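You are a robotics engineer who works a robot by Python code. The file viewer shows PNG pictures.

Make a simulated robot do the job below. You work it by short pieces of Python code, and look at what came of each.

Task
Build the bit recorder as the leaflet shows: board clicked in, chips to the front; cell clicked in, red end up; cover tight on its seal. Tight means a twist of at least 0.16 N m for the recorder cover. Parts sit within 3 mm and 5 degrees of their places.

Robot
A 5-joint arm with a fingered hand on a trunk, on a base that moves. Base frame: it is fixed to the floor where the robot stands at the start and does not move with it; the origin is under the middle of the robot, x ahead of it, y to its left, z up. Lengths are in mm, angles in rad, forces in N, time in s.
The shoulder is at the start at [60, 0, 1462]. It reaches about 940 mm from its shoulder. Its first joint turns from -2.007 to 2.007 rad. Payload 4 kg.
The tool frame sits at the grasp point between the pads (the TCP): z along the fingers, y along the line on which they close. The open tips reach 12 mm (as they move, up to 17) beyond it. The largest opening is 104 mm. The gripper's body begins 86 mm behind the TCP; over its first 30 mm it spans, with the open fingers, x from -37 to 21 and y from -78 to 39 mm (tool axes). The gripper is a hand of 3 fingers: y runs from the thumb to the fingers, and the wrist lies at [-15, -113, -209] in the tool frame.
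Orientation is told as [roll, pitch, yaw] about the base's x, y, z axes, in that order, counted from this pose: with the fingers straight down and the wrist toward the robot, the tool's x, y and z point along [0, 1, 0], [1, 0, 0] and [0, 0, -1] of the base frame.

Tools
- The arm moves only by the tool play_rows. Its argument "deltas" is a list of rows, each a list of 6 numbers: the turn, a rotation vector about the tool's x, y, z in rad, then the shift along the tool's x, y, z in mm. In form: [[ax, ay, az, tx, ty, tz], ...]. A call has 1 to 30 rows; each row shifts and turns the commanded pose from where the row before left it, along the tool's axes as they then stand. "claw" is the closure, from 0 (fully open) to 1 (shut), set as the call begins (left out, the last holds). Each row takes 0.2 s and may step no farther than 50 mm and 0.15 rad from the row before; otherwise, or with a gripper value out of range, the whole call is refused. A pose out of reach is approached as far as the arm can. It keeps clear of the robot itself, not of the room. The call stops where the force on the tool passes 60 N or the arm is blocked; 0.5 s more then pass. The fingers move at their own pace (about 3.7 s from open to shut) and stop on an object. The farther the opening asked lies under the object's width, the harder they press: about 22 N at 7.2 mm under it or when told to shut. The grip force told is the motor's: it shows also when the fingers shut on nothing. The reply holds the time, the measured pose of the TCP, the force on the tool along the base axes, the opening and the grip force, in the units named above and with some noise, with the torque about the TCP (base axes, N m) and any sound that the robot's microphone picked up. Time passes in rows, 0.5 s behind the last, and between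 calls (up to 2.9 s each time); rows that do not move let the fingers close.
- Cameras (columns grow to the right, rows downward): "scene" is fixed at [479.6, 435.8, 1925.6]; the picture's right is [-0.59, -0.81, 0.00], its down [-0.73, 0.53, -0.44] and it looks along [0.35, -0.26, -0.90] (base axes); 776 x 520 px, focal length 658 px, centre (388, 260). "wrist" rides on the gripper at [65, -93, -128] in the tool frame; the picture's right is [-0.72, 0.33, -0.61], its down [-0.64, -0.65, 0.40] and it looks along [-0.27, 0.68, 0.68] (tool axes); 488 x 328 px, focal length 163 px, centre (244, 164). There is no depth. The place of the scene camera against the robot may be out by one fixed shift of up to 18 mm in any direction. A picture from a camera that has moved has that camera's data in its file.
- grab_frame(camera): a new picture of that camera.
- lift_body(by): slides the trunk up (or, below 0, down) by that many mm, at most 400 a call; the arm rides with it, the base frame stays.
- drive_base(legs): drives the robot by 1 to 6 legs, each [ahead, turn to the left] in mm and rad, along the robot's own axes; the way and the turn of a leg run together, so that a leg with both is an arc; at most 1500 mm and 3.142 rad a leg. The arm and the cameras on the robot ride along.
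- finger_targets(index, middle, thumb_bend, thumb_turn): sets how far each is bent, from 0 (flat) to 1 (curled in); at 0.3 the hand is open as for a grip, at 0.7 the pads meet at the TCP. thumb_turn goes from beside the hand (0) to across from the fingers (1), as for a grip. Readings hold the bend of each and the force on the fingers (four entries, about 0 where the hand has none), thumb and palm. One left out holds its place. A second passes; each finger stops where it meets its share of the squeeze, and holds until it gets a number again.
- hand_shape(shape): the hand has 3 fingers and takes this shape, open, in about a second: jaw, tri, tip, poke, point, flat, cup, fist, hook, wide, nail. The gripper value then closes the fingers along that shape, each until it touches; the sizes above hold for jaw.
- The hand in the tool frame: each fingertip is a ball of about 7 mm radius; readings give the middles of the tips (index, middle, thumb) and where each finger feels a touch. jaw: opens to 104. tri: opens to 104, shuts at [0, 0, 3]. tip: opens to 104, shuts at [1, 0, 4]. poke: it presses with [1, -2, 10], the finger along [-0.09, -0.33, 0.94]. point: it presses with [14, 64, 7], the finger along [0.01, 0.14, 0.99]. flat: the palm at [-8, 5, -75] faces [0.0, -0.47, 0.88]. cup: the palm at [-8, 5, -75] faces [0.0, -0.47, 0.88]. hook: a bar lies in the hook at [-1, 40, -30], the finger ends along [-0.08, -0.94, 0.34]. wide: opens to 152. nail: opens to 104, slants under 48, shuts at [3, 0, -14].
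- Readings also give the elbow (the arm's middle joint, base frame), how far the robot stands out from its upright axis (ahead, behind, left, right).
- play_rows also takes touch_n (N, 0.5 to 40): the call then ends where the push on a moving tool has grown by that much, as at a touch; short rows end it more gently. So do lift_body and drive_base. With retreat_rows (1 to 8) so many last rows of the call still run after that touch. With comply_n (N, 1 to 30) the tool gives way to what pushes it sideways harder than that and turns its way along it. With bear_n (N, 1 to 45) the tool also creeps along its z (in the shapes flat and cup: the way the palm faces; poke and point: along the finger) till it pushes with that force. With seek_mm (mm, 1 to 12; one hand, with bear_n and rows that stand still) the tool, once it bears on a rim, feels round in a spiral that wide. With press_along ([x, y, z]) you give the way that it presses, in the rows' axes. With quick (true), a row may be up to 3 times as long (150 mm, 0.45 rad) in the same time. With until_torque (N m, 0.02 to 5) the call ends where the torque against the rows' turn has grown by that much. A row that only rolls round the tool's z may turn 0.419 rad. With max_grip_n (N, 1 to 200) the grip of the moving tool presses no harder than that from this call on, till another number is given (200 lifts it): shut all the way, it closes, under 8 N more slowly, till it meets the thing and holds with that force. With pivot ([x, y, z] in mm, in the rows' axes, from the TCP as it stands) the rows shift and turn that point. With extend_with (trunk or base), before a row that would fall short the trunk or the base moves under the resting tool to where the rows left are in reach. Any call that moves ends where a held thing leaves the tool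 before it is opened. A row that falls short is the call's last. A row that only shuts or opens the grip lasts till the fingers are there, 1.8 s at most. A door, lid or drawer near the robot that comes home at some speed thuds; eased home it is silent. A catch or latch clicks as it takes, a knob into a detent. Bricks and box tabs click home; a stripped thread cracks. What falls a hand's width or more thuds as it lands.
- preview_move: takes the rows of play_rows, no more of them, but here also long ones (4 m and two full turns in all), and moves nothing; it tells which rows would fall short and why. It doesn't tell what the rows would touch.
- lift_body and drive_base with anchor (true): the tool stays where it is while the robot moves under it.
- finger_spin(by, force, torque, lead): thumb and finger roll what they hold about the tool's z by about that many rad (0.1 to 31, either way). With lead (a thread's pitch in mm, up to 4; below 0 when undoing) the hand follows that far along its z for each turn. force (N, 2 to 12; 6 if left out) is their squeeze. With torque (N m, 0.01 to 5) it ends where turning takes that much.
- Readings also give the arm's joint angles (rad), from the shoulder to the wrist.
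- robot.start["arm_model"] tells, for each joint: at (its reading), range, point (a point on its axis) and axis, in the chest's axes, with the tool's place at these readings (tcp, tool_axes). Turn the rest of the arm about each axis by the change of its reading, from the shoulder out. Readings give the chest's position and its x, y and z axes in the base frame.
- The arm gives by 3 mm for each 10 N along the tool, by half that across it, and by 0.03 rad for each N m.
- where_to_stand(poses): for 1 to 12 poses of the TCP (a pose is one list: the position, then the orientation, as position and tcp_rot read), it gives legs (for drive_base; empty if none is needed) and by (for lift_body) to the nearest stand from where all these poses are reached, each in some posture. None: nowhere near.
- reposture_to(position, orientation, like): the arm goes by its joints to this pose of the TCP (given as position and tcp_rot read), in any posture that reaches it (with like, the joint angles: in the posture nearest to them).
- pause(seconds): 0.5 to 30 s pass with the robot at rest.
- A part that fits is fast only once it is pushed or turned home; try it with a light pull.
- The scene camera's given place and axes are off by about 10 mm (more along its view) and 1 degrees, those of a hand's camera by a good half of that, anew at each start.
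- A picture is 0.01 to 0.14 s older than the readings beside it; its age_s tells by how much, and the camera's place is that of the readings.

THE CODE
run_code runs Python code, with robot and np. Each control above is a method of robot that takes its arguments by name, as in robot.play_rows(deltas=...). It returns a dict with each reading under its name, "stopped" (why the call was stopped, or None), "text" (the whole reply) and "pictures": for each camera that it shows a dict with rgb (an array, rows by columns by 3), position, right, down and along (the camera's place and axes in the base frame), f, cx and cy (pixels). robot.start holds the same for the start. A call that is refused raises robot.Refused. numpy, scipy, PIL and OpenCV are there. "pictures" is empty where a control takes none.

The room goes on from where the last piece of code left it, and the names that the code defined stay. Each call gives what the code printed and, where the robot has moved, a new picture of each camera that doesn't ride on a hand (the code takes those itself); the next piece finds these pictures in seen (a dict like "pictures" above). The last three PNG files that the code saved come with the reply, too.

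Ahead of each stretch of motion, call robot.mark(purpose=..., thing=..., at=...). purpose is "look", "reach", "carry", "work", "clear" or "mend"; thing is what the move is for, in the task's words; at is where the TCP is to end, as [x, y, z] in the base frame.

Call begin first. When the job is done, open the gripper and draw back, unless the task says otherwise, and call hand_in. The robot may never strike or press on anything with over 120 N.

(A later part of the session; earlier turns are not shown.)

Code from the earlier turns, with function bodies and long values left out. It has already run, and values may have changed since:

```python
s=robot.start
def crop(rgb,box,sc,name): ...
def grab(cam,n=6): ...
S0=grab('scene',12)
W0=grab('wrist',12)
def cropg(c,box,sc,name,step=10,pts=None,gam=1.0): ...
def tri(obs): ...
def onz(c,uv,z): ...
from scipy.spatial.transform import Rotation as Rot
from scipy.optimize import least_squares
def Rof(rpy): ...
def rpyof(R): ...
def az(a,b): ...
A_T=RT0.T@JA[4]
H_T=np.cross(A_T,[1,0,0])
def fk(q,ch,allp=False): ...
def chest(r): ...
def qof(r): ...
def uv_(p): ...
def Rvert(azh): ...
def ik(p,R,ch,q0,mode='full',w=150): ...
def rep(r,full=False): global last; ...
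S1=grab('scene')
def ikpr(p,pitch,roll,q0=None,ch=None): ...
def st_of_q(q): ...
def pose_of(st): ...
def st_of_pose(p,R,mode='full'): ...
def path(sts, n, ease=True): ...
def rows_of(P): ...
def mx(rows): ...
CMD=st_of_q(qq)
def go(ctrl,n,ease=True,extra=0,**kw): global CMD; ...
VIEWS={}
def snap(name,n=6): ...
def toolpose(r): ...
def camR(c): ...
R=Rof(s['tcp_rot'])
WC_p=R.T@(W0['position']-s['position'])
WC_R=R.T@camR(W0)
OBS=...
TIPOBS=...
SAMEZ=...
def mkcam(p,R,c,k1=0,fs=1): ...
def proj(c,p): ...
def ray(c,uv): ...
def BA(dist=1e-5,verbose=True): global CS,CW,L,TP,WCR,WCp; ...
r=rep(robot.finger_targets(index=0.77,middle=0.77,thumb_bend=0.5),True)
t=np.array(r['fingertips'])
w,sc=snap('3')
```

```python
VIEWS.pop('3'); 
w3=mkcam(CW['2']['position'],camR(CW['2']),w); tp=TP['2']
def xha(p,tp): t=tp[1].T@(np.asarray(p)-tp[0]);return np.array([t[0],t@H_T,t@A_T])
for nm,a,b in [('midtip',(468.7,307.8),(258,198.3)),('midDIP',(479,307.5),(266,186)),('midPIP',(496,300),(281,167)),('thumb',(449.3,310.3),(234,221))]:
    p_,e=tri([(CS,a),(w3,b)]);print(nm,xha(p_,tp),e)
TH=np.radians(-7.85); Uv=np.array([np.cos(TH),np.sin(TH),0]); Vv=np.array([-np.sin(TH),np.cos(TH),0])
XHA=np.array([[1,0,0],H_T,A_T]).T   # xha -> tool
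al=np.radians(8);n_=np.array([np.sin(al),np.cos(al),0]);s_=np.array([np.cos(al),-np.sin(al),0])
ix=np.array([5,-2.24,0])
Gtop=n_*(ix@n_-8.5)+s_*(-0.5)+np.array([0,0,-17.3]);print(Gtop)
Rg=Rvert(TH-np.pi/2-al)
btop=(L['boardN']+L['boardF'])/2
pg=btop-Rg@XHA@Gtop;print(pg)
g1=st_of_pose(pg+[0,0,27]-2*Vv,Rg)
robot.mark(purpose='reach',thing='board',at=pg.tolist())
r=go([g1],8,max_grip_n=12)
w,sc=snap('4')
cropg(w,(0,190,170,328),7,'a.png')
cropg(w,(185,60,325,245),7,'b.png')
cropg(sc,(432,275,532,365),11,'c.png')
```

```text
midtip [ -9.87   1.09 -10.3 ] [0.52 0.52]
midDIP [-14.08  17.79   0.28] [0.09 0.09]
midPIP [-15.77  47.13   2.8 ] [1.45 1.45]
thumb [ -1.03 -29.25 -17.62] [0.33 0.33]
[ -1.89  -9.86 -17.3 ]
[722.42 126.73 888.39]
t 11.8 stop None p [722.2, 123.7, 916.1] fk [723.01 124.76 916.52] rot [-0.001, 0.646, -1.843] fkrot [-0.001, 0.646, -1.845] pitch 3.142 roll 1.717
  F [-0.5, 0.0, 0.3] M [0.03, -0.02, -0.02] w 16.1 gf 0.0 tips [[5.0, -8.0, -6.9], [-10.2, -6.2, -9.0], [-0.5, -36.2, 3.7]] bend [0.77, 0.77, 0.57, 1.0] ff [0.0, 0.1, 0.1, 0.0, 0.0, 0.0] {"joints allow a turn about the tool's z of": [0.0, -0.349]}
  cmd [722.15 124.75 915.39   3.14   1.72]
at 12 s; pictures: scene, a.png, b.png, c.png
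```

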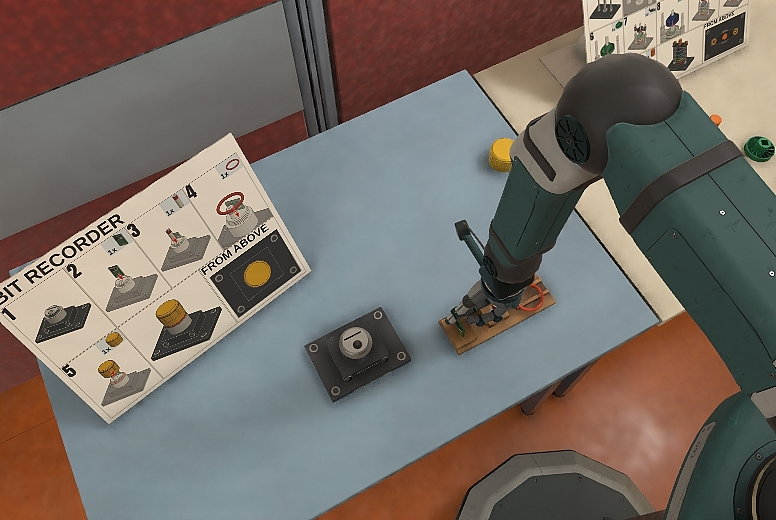

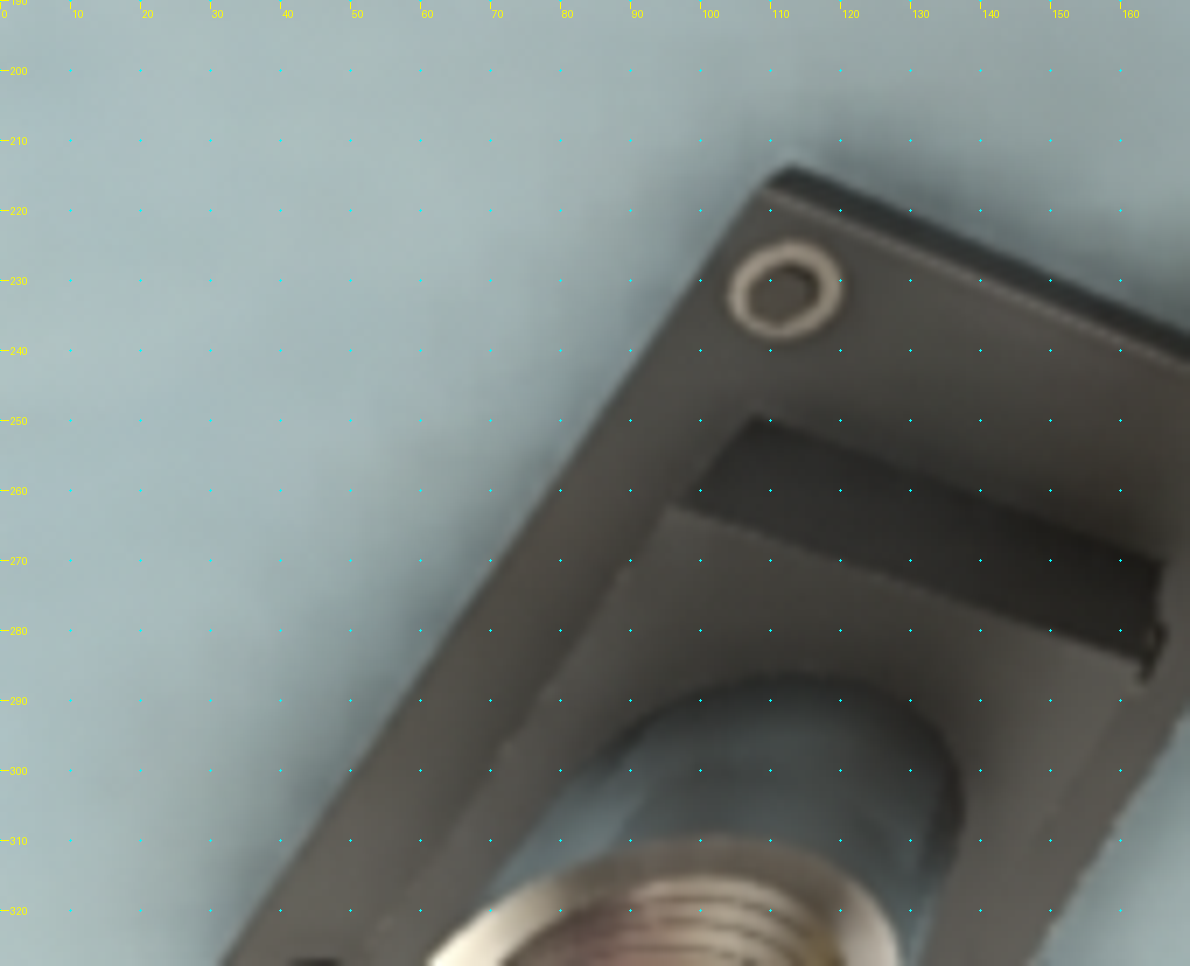

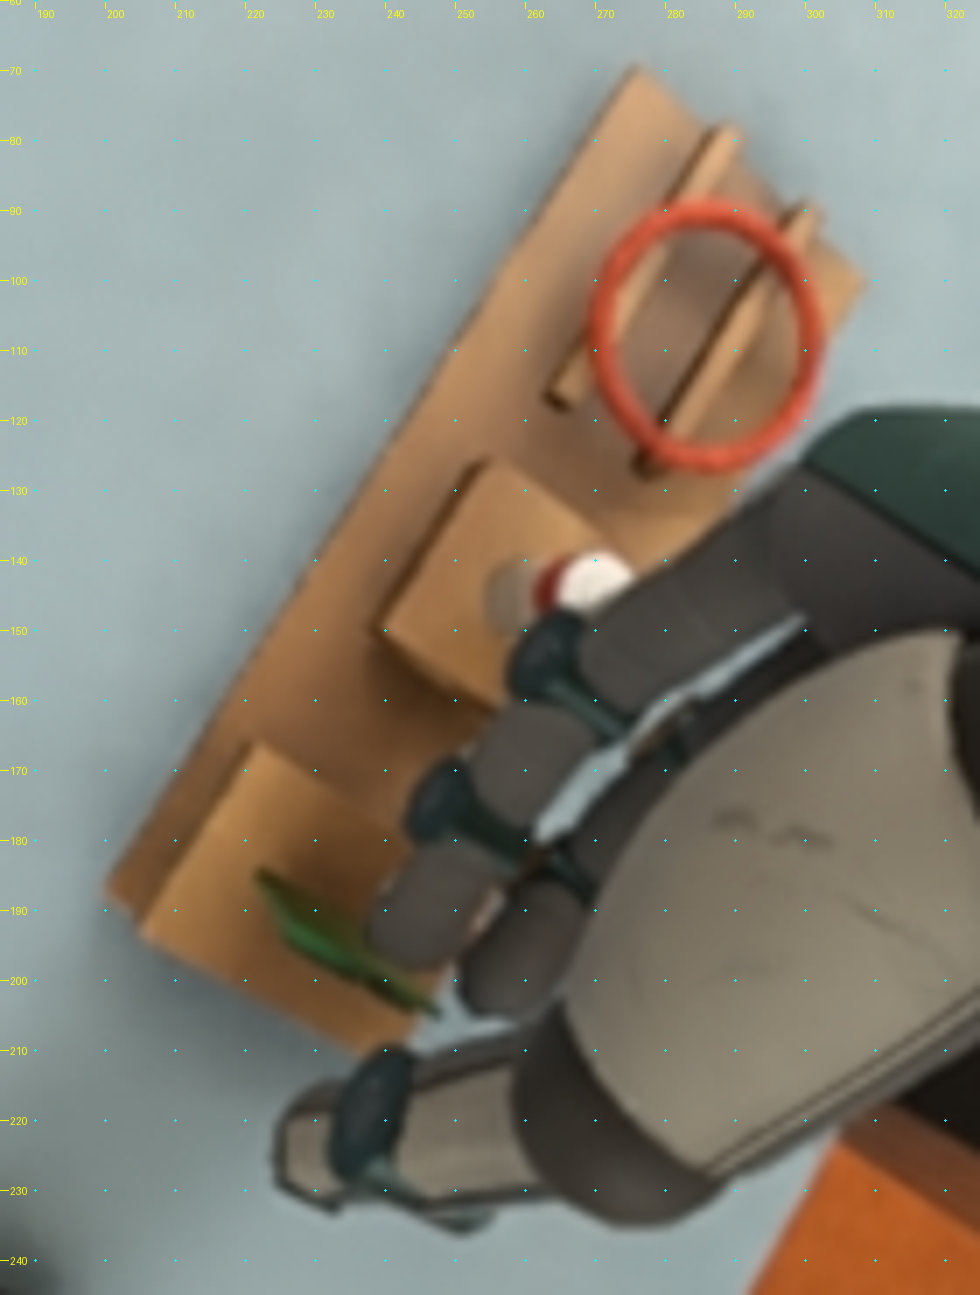

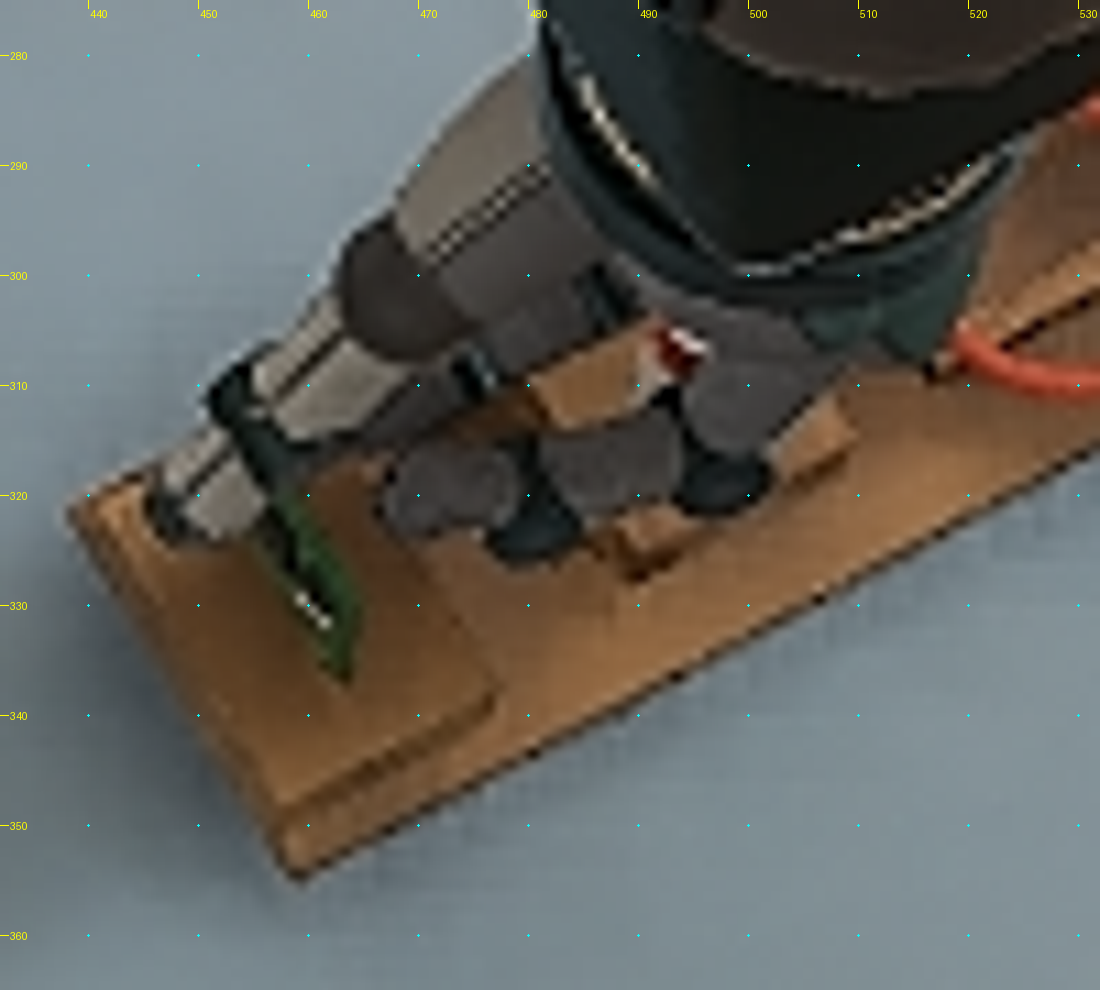

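```python
for n,uv in {'bBR':(112,231.5),'tBL':(199.5,187),'tBR':(276,68.7),'tFR':(309,100.3),'ring':(285.8,107.8),'hBL':(204.8,193.3),'hBR':(221.7,166),'cBL':(239.3,149.8),'celltop':(270.3,144),'boardN':(248,204.7)}.items(): OBS[n]['4']=uv
TIPOBS+=[('4','w',0,(244.8,191.3)),('4','w',1,(257.6,198.3)),('4','w',2,(232.7,223.7)),('4','s',1,(470.5,319.8)),('4','s',2,(450,320))]
BA()
for nm,a,b in [('iDIP',(695,433),(262,150.5)),('iPIP',(711,443),(272,146)),('iMCP',(742,460),(300,137))]:
    p_,e=tri([(CS,a),(CW['0'],b)]);print(nm,TP['0'][1].T@(p_-TP['0'][0]),xha(p_,TP['0']),e)
for nm,a,b in [('iDIP',(474,308),(252.5,177)),('iPIP',(486,301),(268,158)),('mDIP',(480,319),(266,185)),('mPIP',(494,314),(281,169))]:
    p_,e=tri([(CS,a),(CW['4'],b)]);print(nm,xha(p_,TP['4']),e)
for n in('celltop','boardN','boardF'): print(n,xha(L[n],TP['4']))
cropg(W0,(240,105,360,190),10,'a.png',gam=0.7)
cropg(w,(230,105,350,215),10,'b.png',gam=0.7)
cropg(S1,(400,405,540,500),9,'c.png',gam=0.7)
```

```text
cost 45.47920485393368 x [-4.98  6.86 10.2  15.72 -9.82 -2.93  2.89 -7.79  1.55  7.67 -5.59  1.62  0.   -0.  ]
[[ 1.21 -0.1   0.06 -0.43  0.21  0.5 ]
 [-0.09  0.    0.08 -0.52 -0.06  0.  ]
 [-0.28 -0.04 -0.11  0.24  0.28 -1.76]
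 [-0.55  0.11 -0.08 -0.3  -0.01  0.53]]
 res TFR 2 [1.17 0.64]
 res tip0 2s [-0.98  0.09]
 res tip1 0s [0.87 0.5 ]
 res tip2 4w [-0.52 -1.18]
bFL [763.12 363.93 863.64]
bFR [746.23 241.21 863.67]
bBR [829.44 229.84 863.67]
bBL [846.44 352.31 863.65]
slotL [807.33 310.82 924.16]
slotR [803.19 280.49 924.18]
hole [788.39 298.08 924.13]
celltop [714.4   65.76 904.84]
ring [699.47  -0.83 866.76]
tBL [760.85 149.85 856.06]
tBR [733.85 -47.71 856.1 ]
tFR [665.23 -37.84 856.12]
tFLb [691.74 159.3  852.08]
hBL [753.46 151.18 872.23]
hBR [748.77 112.   872.24]
hFL [698.36 158.72 872.29]
hFR [693.51 119.54 872.25]
cBL [736.57  82.75 871.01]
boardN [708.73 139.14 905.45]
boardF [738.65 134.27 905.45]
TFR [ 532.53 -159.    852.02]
TBR [1172.86 -245.99  852.09]
lBR [977.43 274.04 851.5 ]
lBL [941.4  693.07 855.94]
lTR [1124.26  286.67 1115.34]
pFLb [752.74 377.84 852.11]
pFRb [732.48 230.24 852.1 ]
spacer [ 601.89 -390.14  836.34]
cover [ 950.2  -159.18  871.26]
iDIP [  7.77  52.49 -12.53] [ 7.77 49.47 21.58] [0.4 0.4]
iPIP [  9.19  42.4  -34.09] [ 9.19 54.38 -1.71] [1.06 1.06]
iMCP [  8.56  25.43 -71.78] [  8.56  63.51 -42.02] [1.74 1.74]
iDIP [ 7.95 14.55 -8.63] [0.43 0.43]
iPIP [ 10.26  37.27 -14.54] [0.43 0.43]
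mDIP [-11.67  17.72  -3.53] [0.09 0.09]
mPIP [-12.69  41.57  -6.14] [0.33 0.33]
celltop [ 8.48 58.27 11.33]
boardN [-16.72 -10.87  10.73]
boardF [ 13.4  -14.24  10.7 ]
at 12 s; pictures: a.png, b.png, c.png
```

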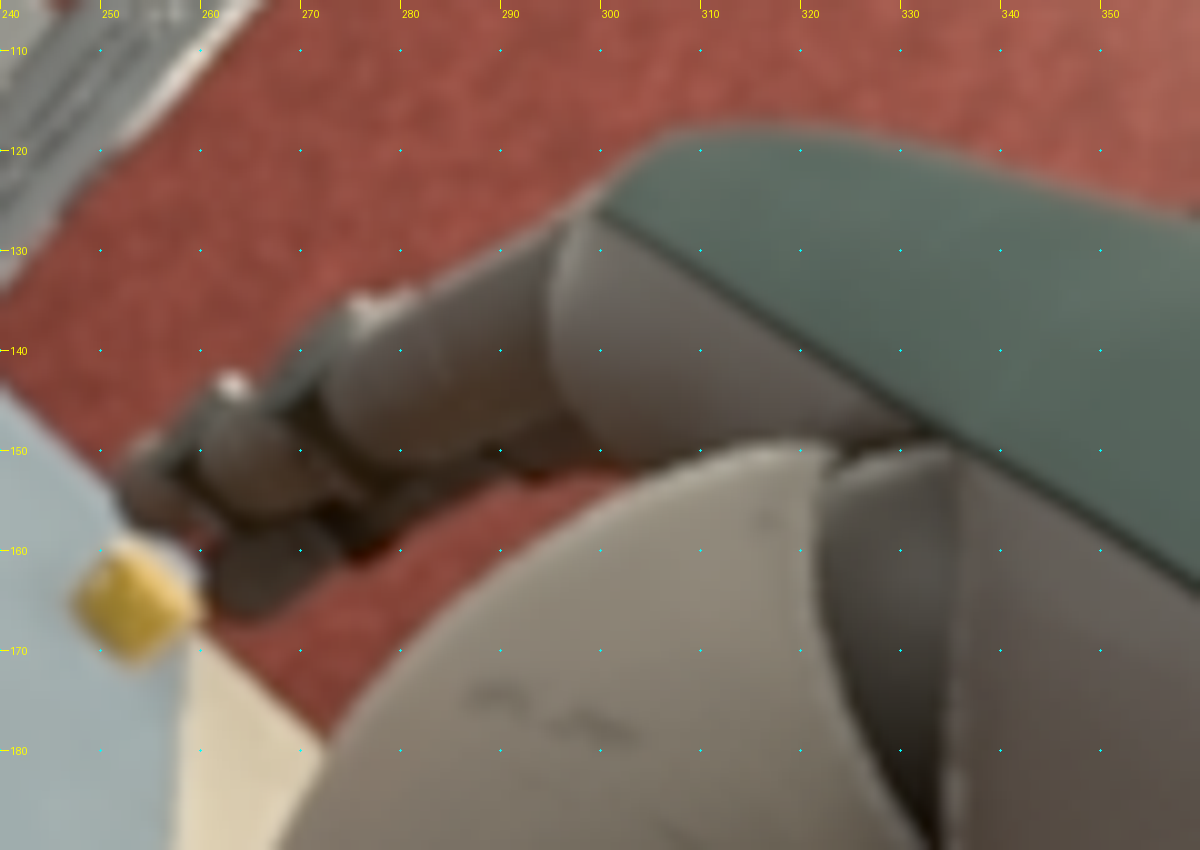

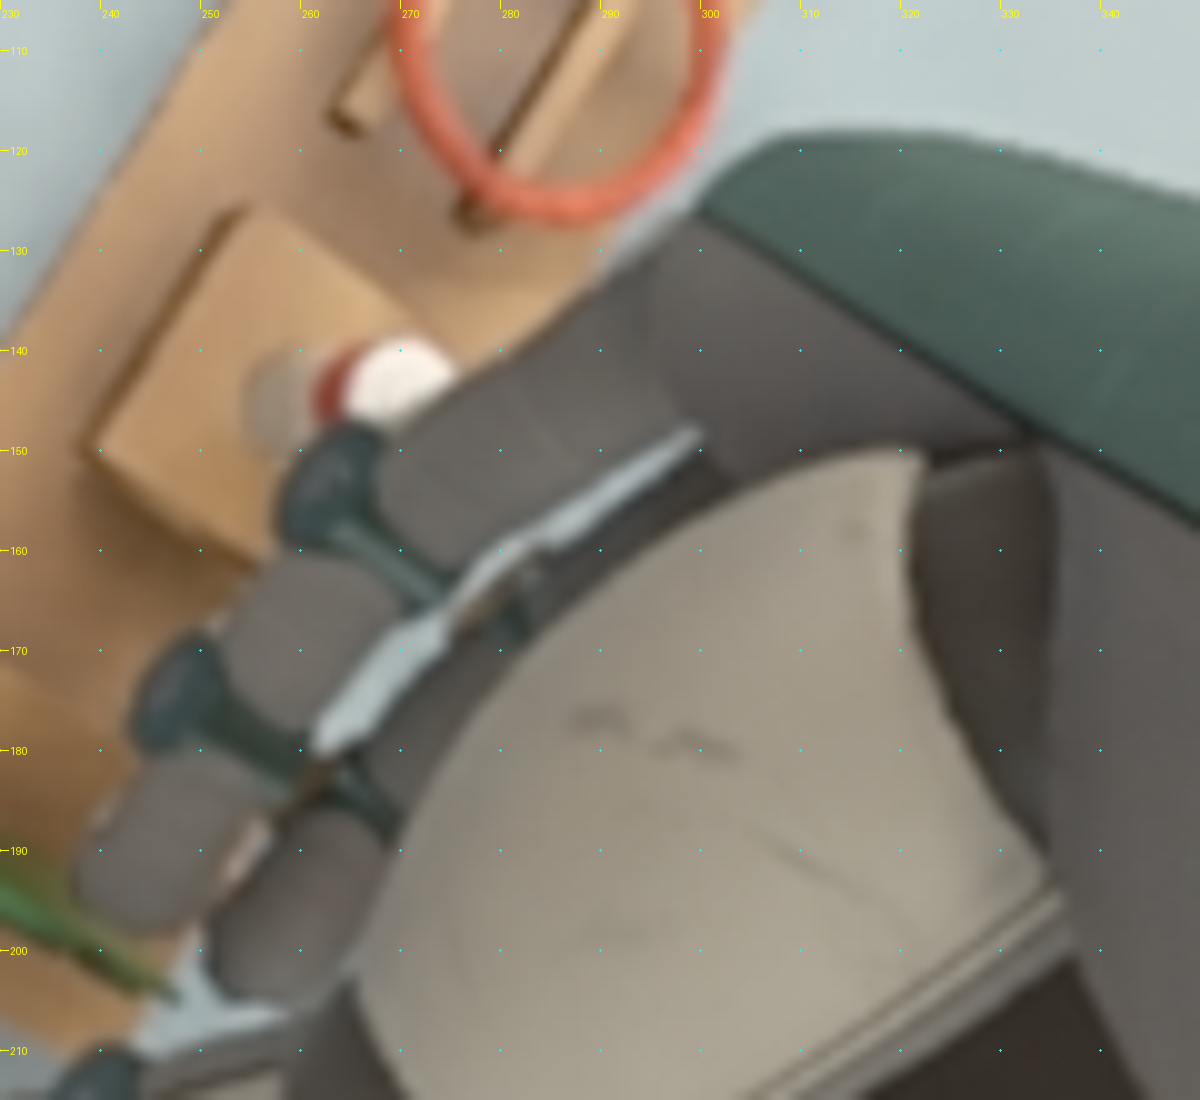

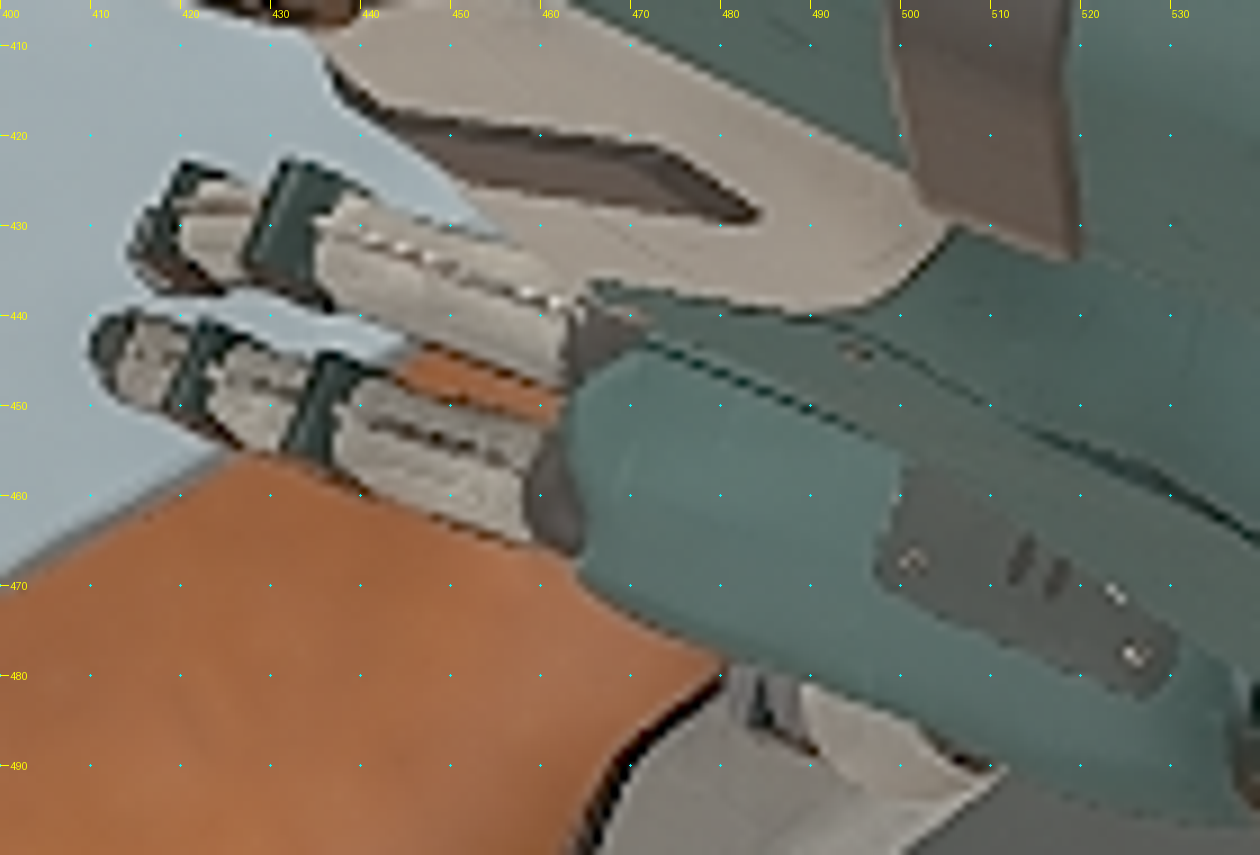

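```python
def segd(P,a,b):
    a=np.array(a,float);b=np.array(b,float);t=np.clip((P-a)@(b-a)/((b-a)@(b-a)),0,1);return np.linalg.norm(P-a-t[:,None]*(b-a),axis=1).min()
btop=(L['boardN']+L['boardF'])/2;print(uv_(L['celltop']-btop),uv_((L['hBL']+L['hBR']+L['hFL']+L['hFR'])/4-btop))
ph=np.linspace(0,6.283,72)
for ad in (0,3,5,8):
  for s0 in (-0.5,-2):
    al=np.radians(ad);n_=np.array([np.sin(al),np.cos(al),0]);s_=np.array([np.cos(al),-np.sin(al),0]);o=[]
    for dep in(4,5,7):
        G=n_*(ix@n_-8)+s_*s0+np.array([0,0,-10.3-dep]);c=G+n_*71.5+s_*0.5+[0,0,0.5]
        Pp=c+6.7*np.c_[np.cos(ph),np.sin(ph),0*ph]
        o.append((round(segd(Pp,(10,37.3,-13),(10,62,-42))-9.5,1),round(segd(Pp,(-13,41.6,-6),(-15,66,-40))-9.5,1)))
    print(ad,s0,np.array(o).tolist())
```

```text
[  0.49 -71.55  -0.61] [  0.02  -1.35 -33.2 ]
0 -0.5 [[5.4, 2.2], [4.8, 1.8], [3.6, 1.1]]
0 -2 [[6.1, 1.1], [5.5, 0.7], [4.4, -0.0]]
3 -0.5 [[4.3, 4.7], [3.7, 4.4], [2.5, 3.8]]
3 -2 [[4.9, 3.6], [4.3, 3.3], [3.1, 2.6]]
5 -0.5 [[3.8, 6.5], [3.1, 6.2], [1.9, 5.7]]
5 -2 [[4.2, 5.4], [3.6, 5.0], [2.4, 4.5]]
8 -0.5 [[3.3, 9.2], [2.6, 9.0], [1.3, 8.5]]
8 -2 [[3.6, 8.0], [2.9, 7.8], [1.6, 7.3]]
at 12 s; pictures: none, as the robot has not moved
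```

```python
print(uv_(onz(CW['4'],(221.5,184.7),872.2)-btop),uv_(onz(CW['2'],(220.3,171.3),872.2)-btop))
al=np.radians(5.5);n_=np.array([np.sin(al),np.cos(al),0]);s_=np.array([np.cos(al),-np.sin(al),0])
Gtop=n_*(ix@n_-8.7)+s_*(-1)+np.array([0,0,-15.8])
Rg=Rvert(TH-np.pi/2-al);pg=btop-Rg@XHA@Gtop
OFF=TP['4'][0]-CMD[:3];print(pg,OFF)
g2=st_of_pose(pg-OFF,Rg);g15=g2.copy();g15[2]+=14;g15[:3]-=1.0*Vv
r=go([g15,g2],8,touch_n=2.5)
w,sc=snap('5')
cropg(w,(200,120,320,245),9,'b.png',gam=0.8)
cropg(sc,(432,285,522,360),12,'c.png',gam=0.8)
```

```text
[ 15.53  -0.92 -33.25] [ 16.35  -1.27 -33.25]
[723.25 126.22 889.65] [-0.23 -0.58  0.77]
t 13.8 stop None p [724.6, 127.2, 890.0] fk [723.25 127.47 890.53] rot [0.003, 0.645, -1.802] fkrot [0.004, 0.646, -1.802] pitch 3.138 roll 1.682
  F [0.4, -0.6, -0.4] M [-0.02, -0.01, 0.0] w 16.1 gf 0.0 tips [[5.0, -8.0, -6.9], [-10.2, -6.2, -9.0], [-0.5, -36.2, 3.7]] bend [0.77, 0.77, 0.57, 1.0] ff [0.1, 0.1, 0.0, 0.1, 0.0, 0.0] {"joints allow a turn about the tool's z of": [0.0, -0.349]}
  cmd [723.49 126.8  888.88   3.14   1.68]
at 14 s; pictures: scene, b.png, c.png
```

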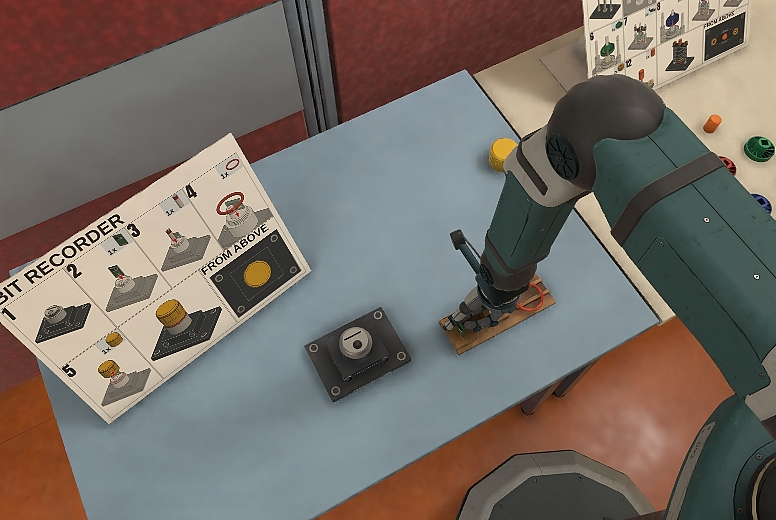

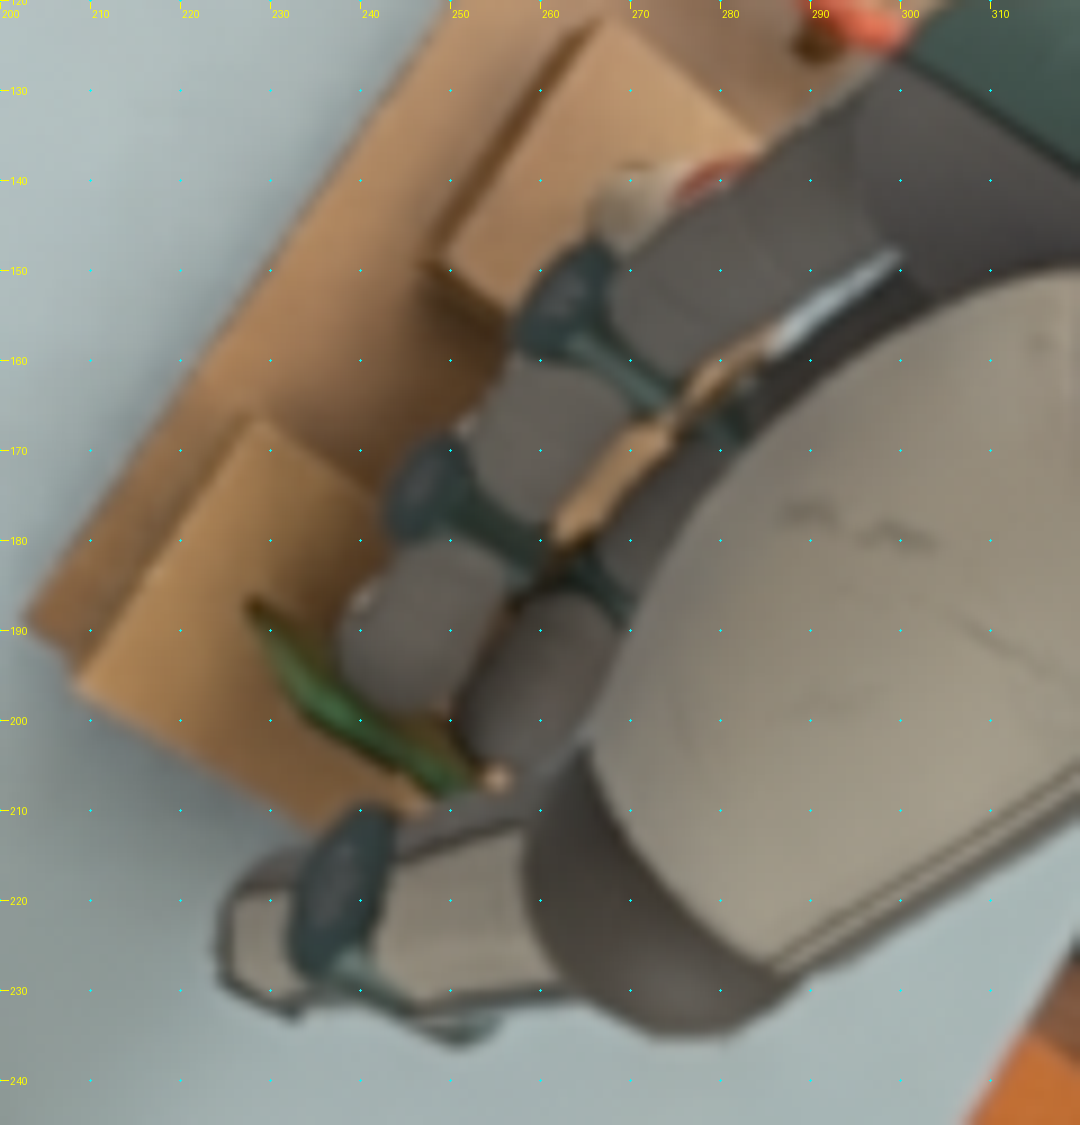

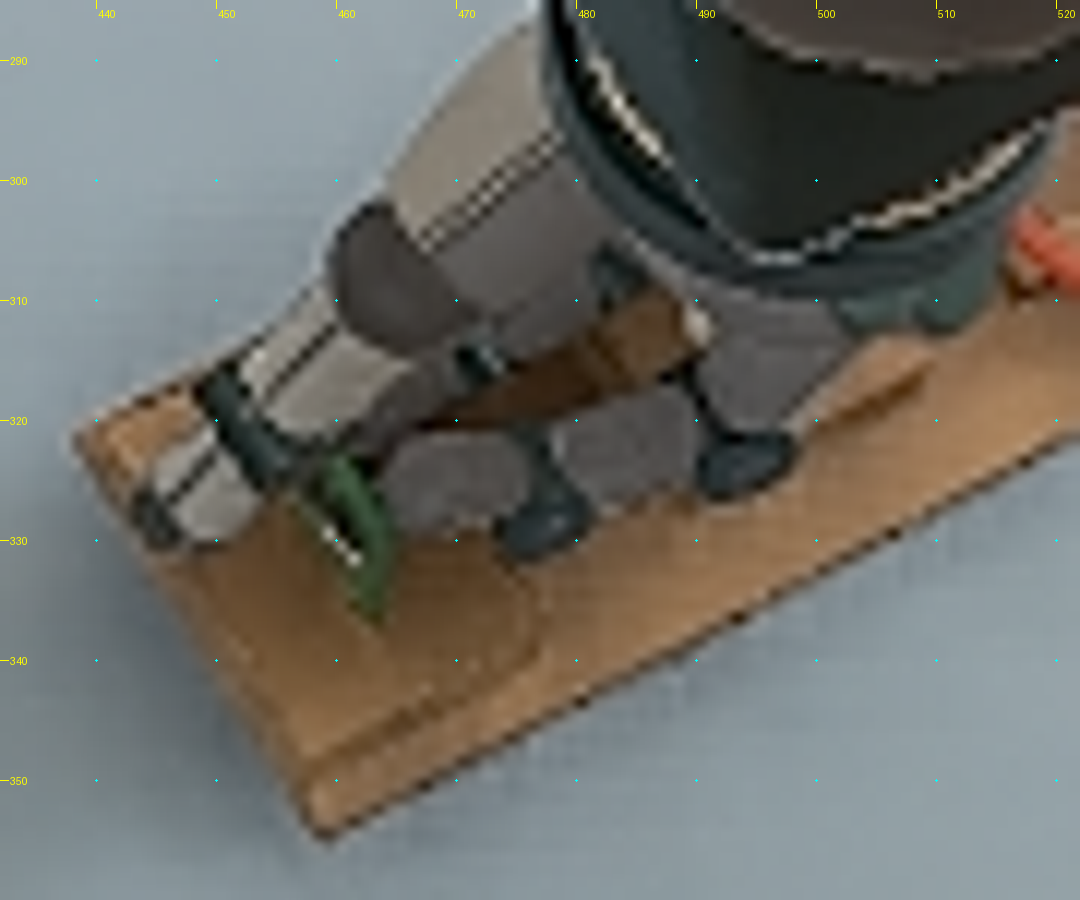

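```python
def tipsx(r=None):
    t=np.array((r or last)['fingertips']);print('  x,h,a',np.round(t@XHA,1).tolist())
r=rep(robot.finger_targets(thumb_bend=0.68),True);tipsx()
w,sc=snap('6')
cropg(w,(200,120,320,245),9,'b.png',gam=0.8)
cropg(sc,(432,285,522,360),12,'c.png',gam=0.8)
```

```text
time_s: 15.1
position: [724.0, 126.4, 892.3]
tcp_rot: [0.008, 0.646, -1.801]
contact_force: [-0.6, -0.2, 3.2]
mean force: [-0.15, -0.15, 1.41]
moment: [0.02, 0.0, 0.0]
gripper_width: 4.3
gripper_force: 10.1
shape: fingers
bend: [0.76, 0.77, 0.7, 1.0]
finger forces: [6.6, 3.6, 0.1, 0.1, 11.3, 0.0]
fingertips: [[5.6, -6.1, -7.6], [-10.0, -5.4, -10.2], [0.3, -20.5, 4.8]]
touch: [[10.5, -9.0, 0.3], [-14.1, -11.2, -3.8], [0.8, -15.7, -1.7]]
joint angles: [0.62, 1.412, 0.0, 1.682, 0.0, 0.04, 1.681]
elbow: [645.7, 106.0, 1480.1]
trunk travel left (down, up): [-975.0, 15.0]
robot x, y, heading: [255.9, 113.8, 0.496]
stands out: [483.0, 286.0, 326.0, 326.0]
chest position: [254.9, 116.8, 1462.8]
chest axes: [[0.8799, 0.4751, 0.0002], [-0.4751, 0.8799, -0.0001], [-0.0002, 0.0, 1.0]]
t 15.1 stop None p [724.0, 126.4, 892.3] fk [724.59 126.57 891.94] rot [0.008, 0.646, -1.801] fkrot [0.01, 0.647, -1.8] pitch 3.134 roll 1.681
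  F [-0.6, -0.2, 3.2] M [0.02, 0.0, 0.0] w 4.3 gf 10.1 tips [[5.6, -6.1, -7.6], [-10.0, -5.4, -10.2], [0.3, -20.5, 4.8]] bend [0.76, 0.77, 0.7, 1.0] ff [6.6, 3.6, 0.1, 0.1, 11.3, 0.0] {'mean force': [-0.15, -0.15, 1.41], 'touch': [[10.5, -9.0, 0.3], [-14.1, -11.2, -3.8], [0.8, -15.7, -1.7]]}
  x,h,a [[5.6, -0.3, -9.7], [-10.0, 1.8, -11.4], [0.3, -19.3, -8.5]]
at 15 s; pictures: scene, b.png, c.png
```

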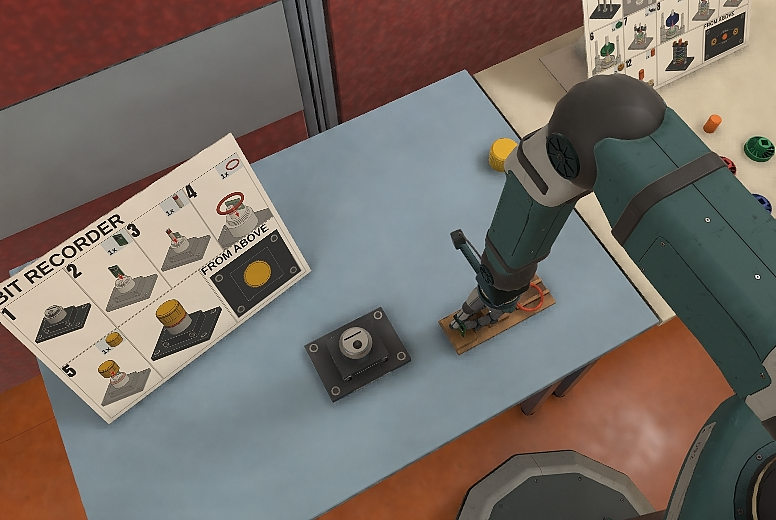

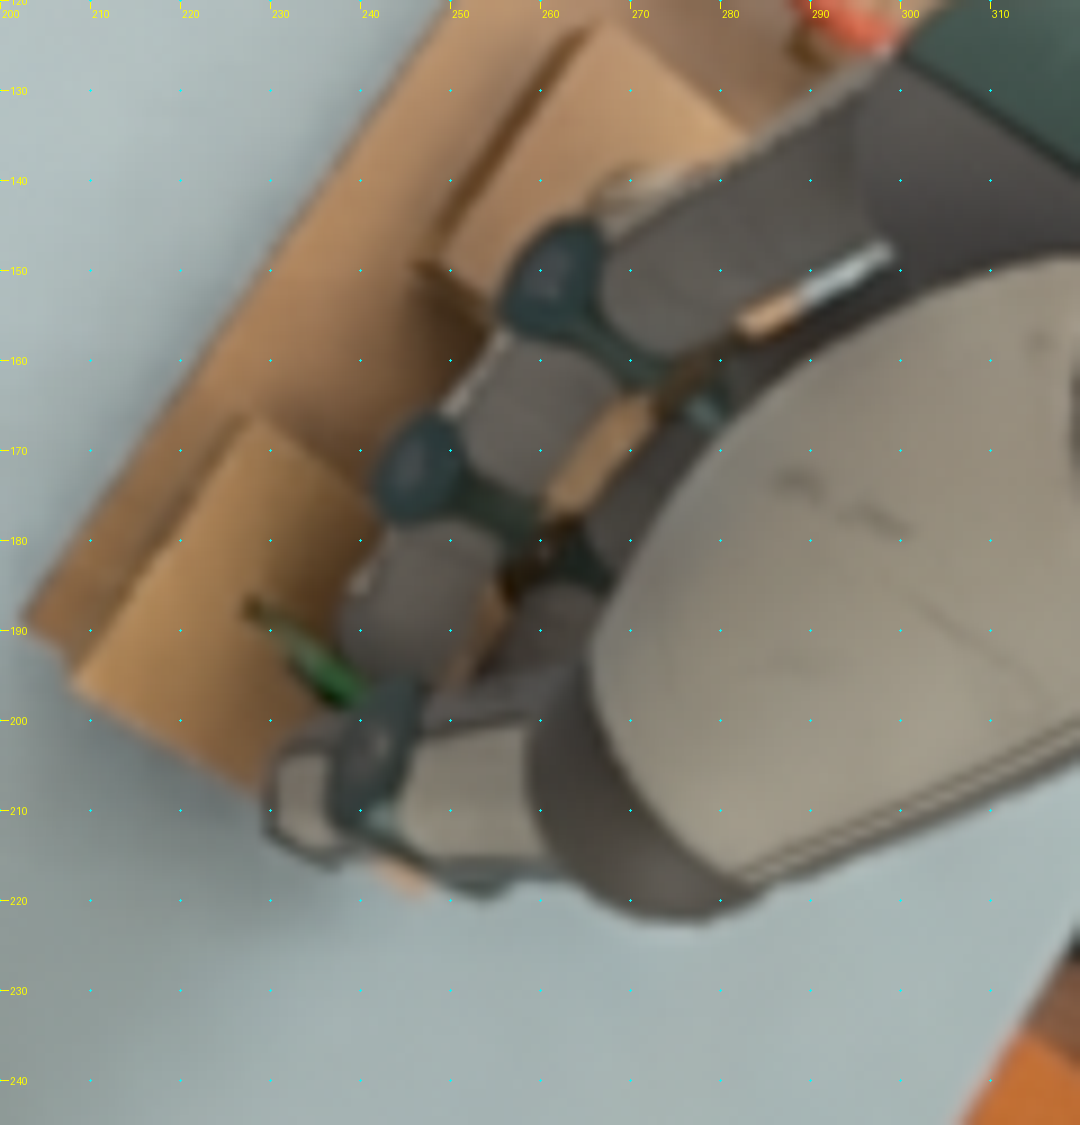

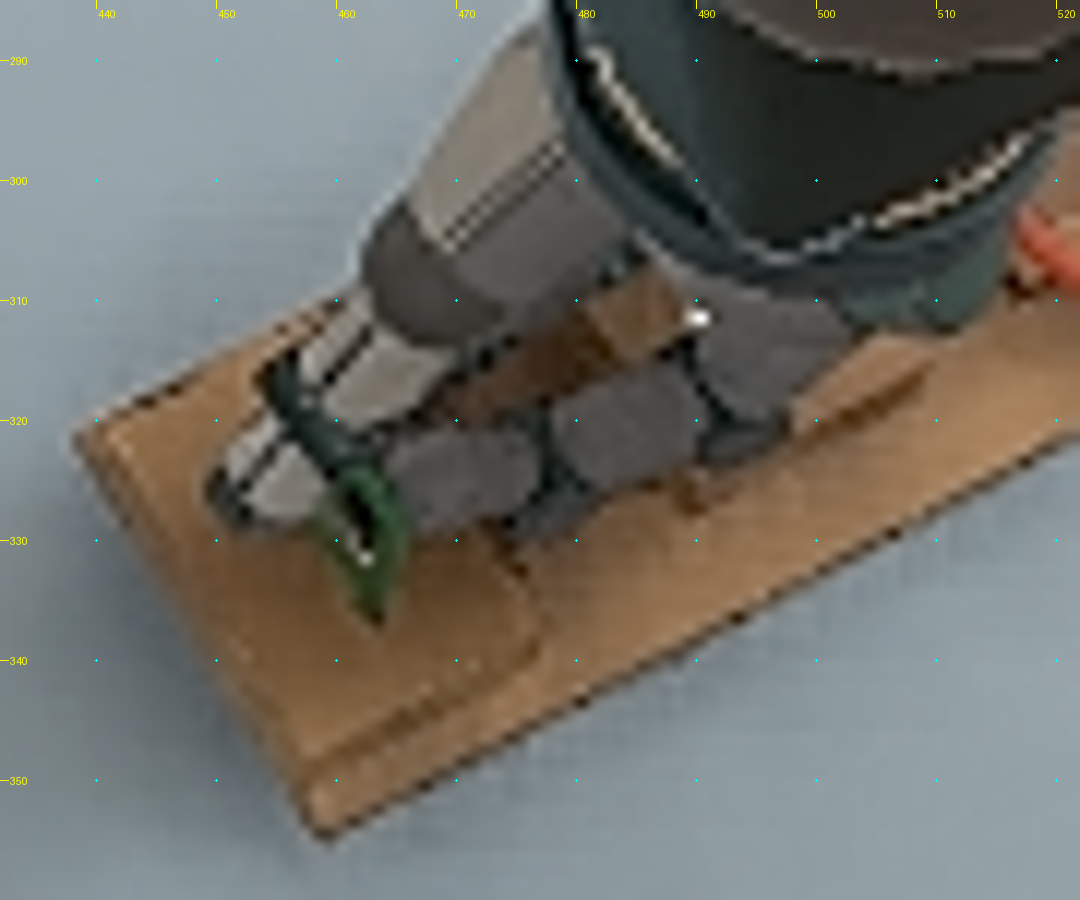

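```python
robot.mark(purpose='carry',thing='board',at=[815,294,975])
g=CMD.copy();g[2]+=32
r=go([g],9);tipsx()
w,sc=snap('7')
cropg(w,(195,150,285,235),13,'b.png',gam=0.8)
cropg(sc,(432,285,502,350),16,'c.png',gam=0.8)
```

```text
t 17.1 stop None p [723.8, 126.1, 921.4] fk [722.63 125.52 921.47] rot [0.008, 0.646, -1.801] fkrot [0.006, 0.646, -1.804] pitch 3.137 roll 1.679
  F [0.0, 1.1, 0.6] M [0.0, 0.0, -0.01] w 3.2 gf 9.9 tips [[5.8, -6.4, -5.7], [-8.8, -4.4, -8.4], [0.5, -19.4, 4.8]] bend [0.76, 0.77, 0.69, 1.0] ff [6.4, 3.7, 0.0, 0.1, 10.3, 0.0] {'touch': [[9.2, -9.9, 0.1], [-14.2, -10.6, -3.0], [0.5, -15.3, -0.3]], "joints allow a turn about the tool's z of": [0.0, -0.349]}
  cmd [723.49 126.8  920.88   3.14   1.68]
  x,h,a [[5.8, -1.7, -8.4], [-8.8, 1.5, -9.4], [0.5, -18.4, -7.8]]
at 17 s; pictures: scene, b.png, c.png
```

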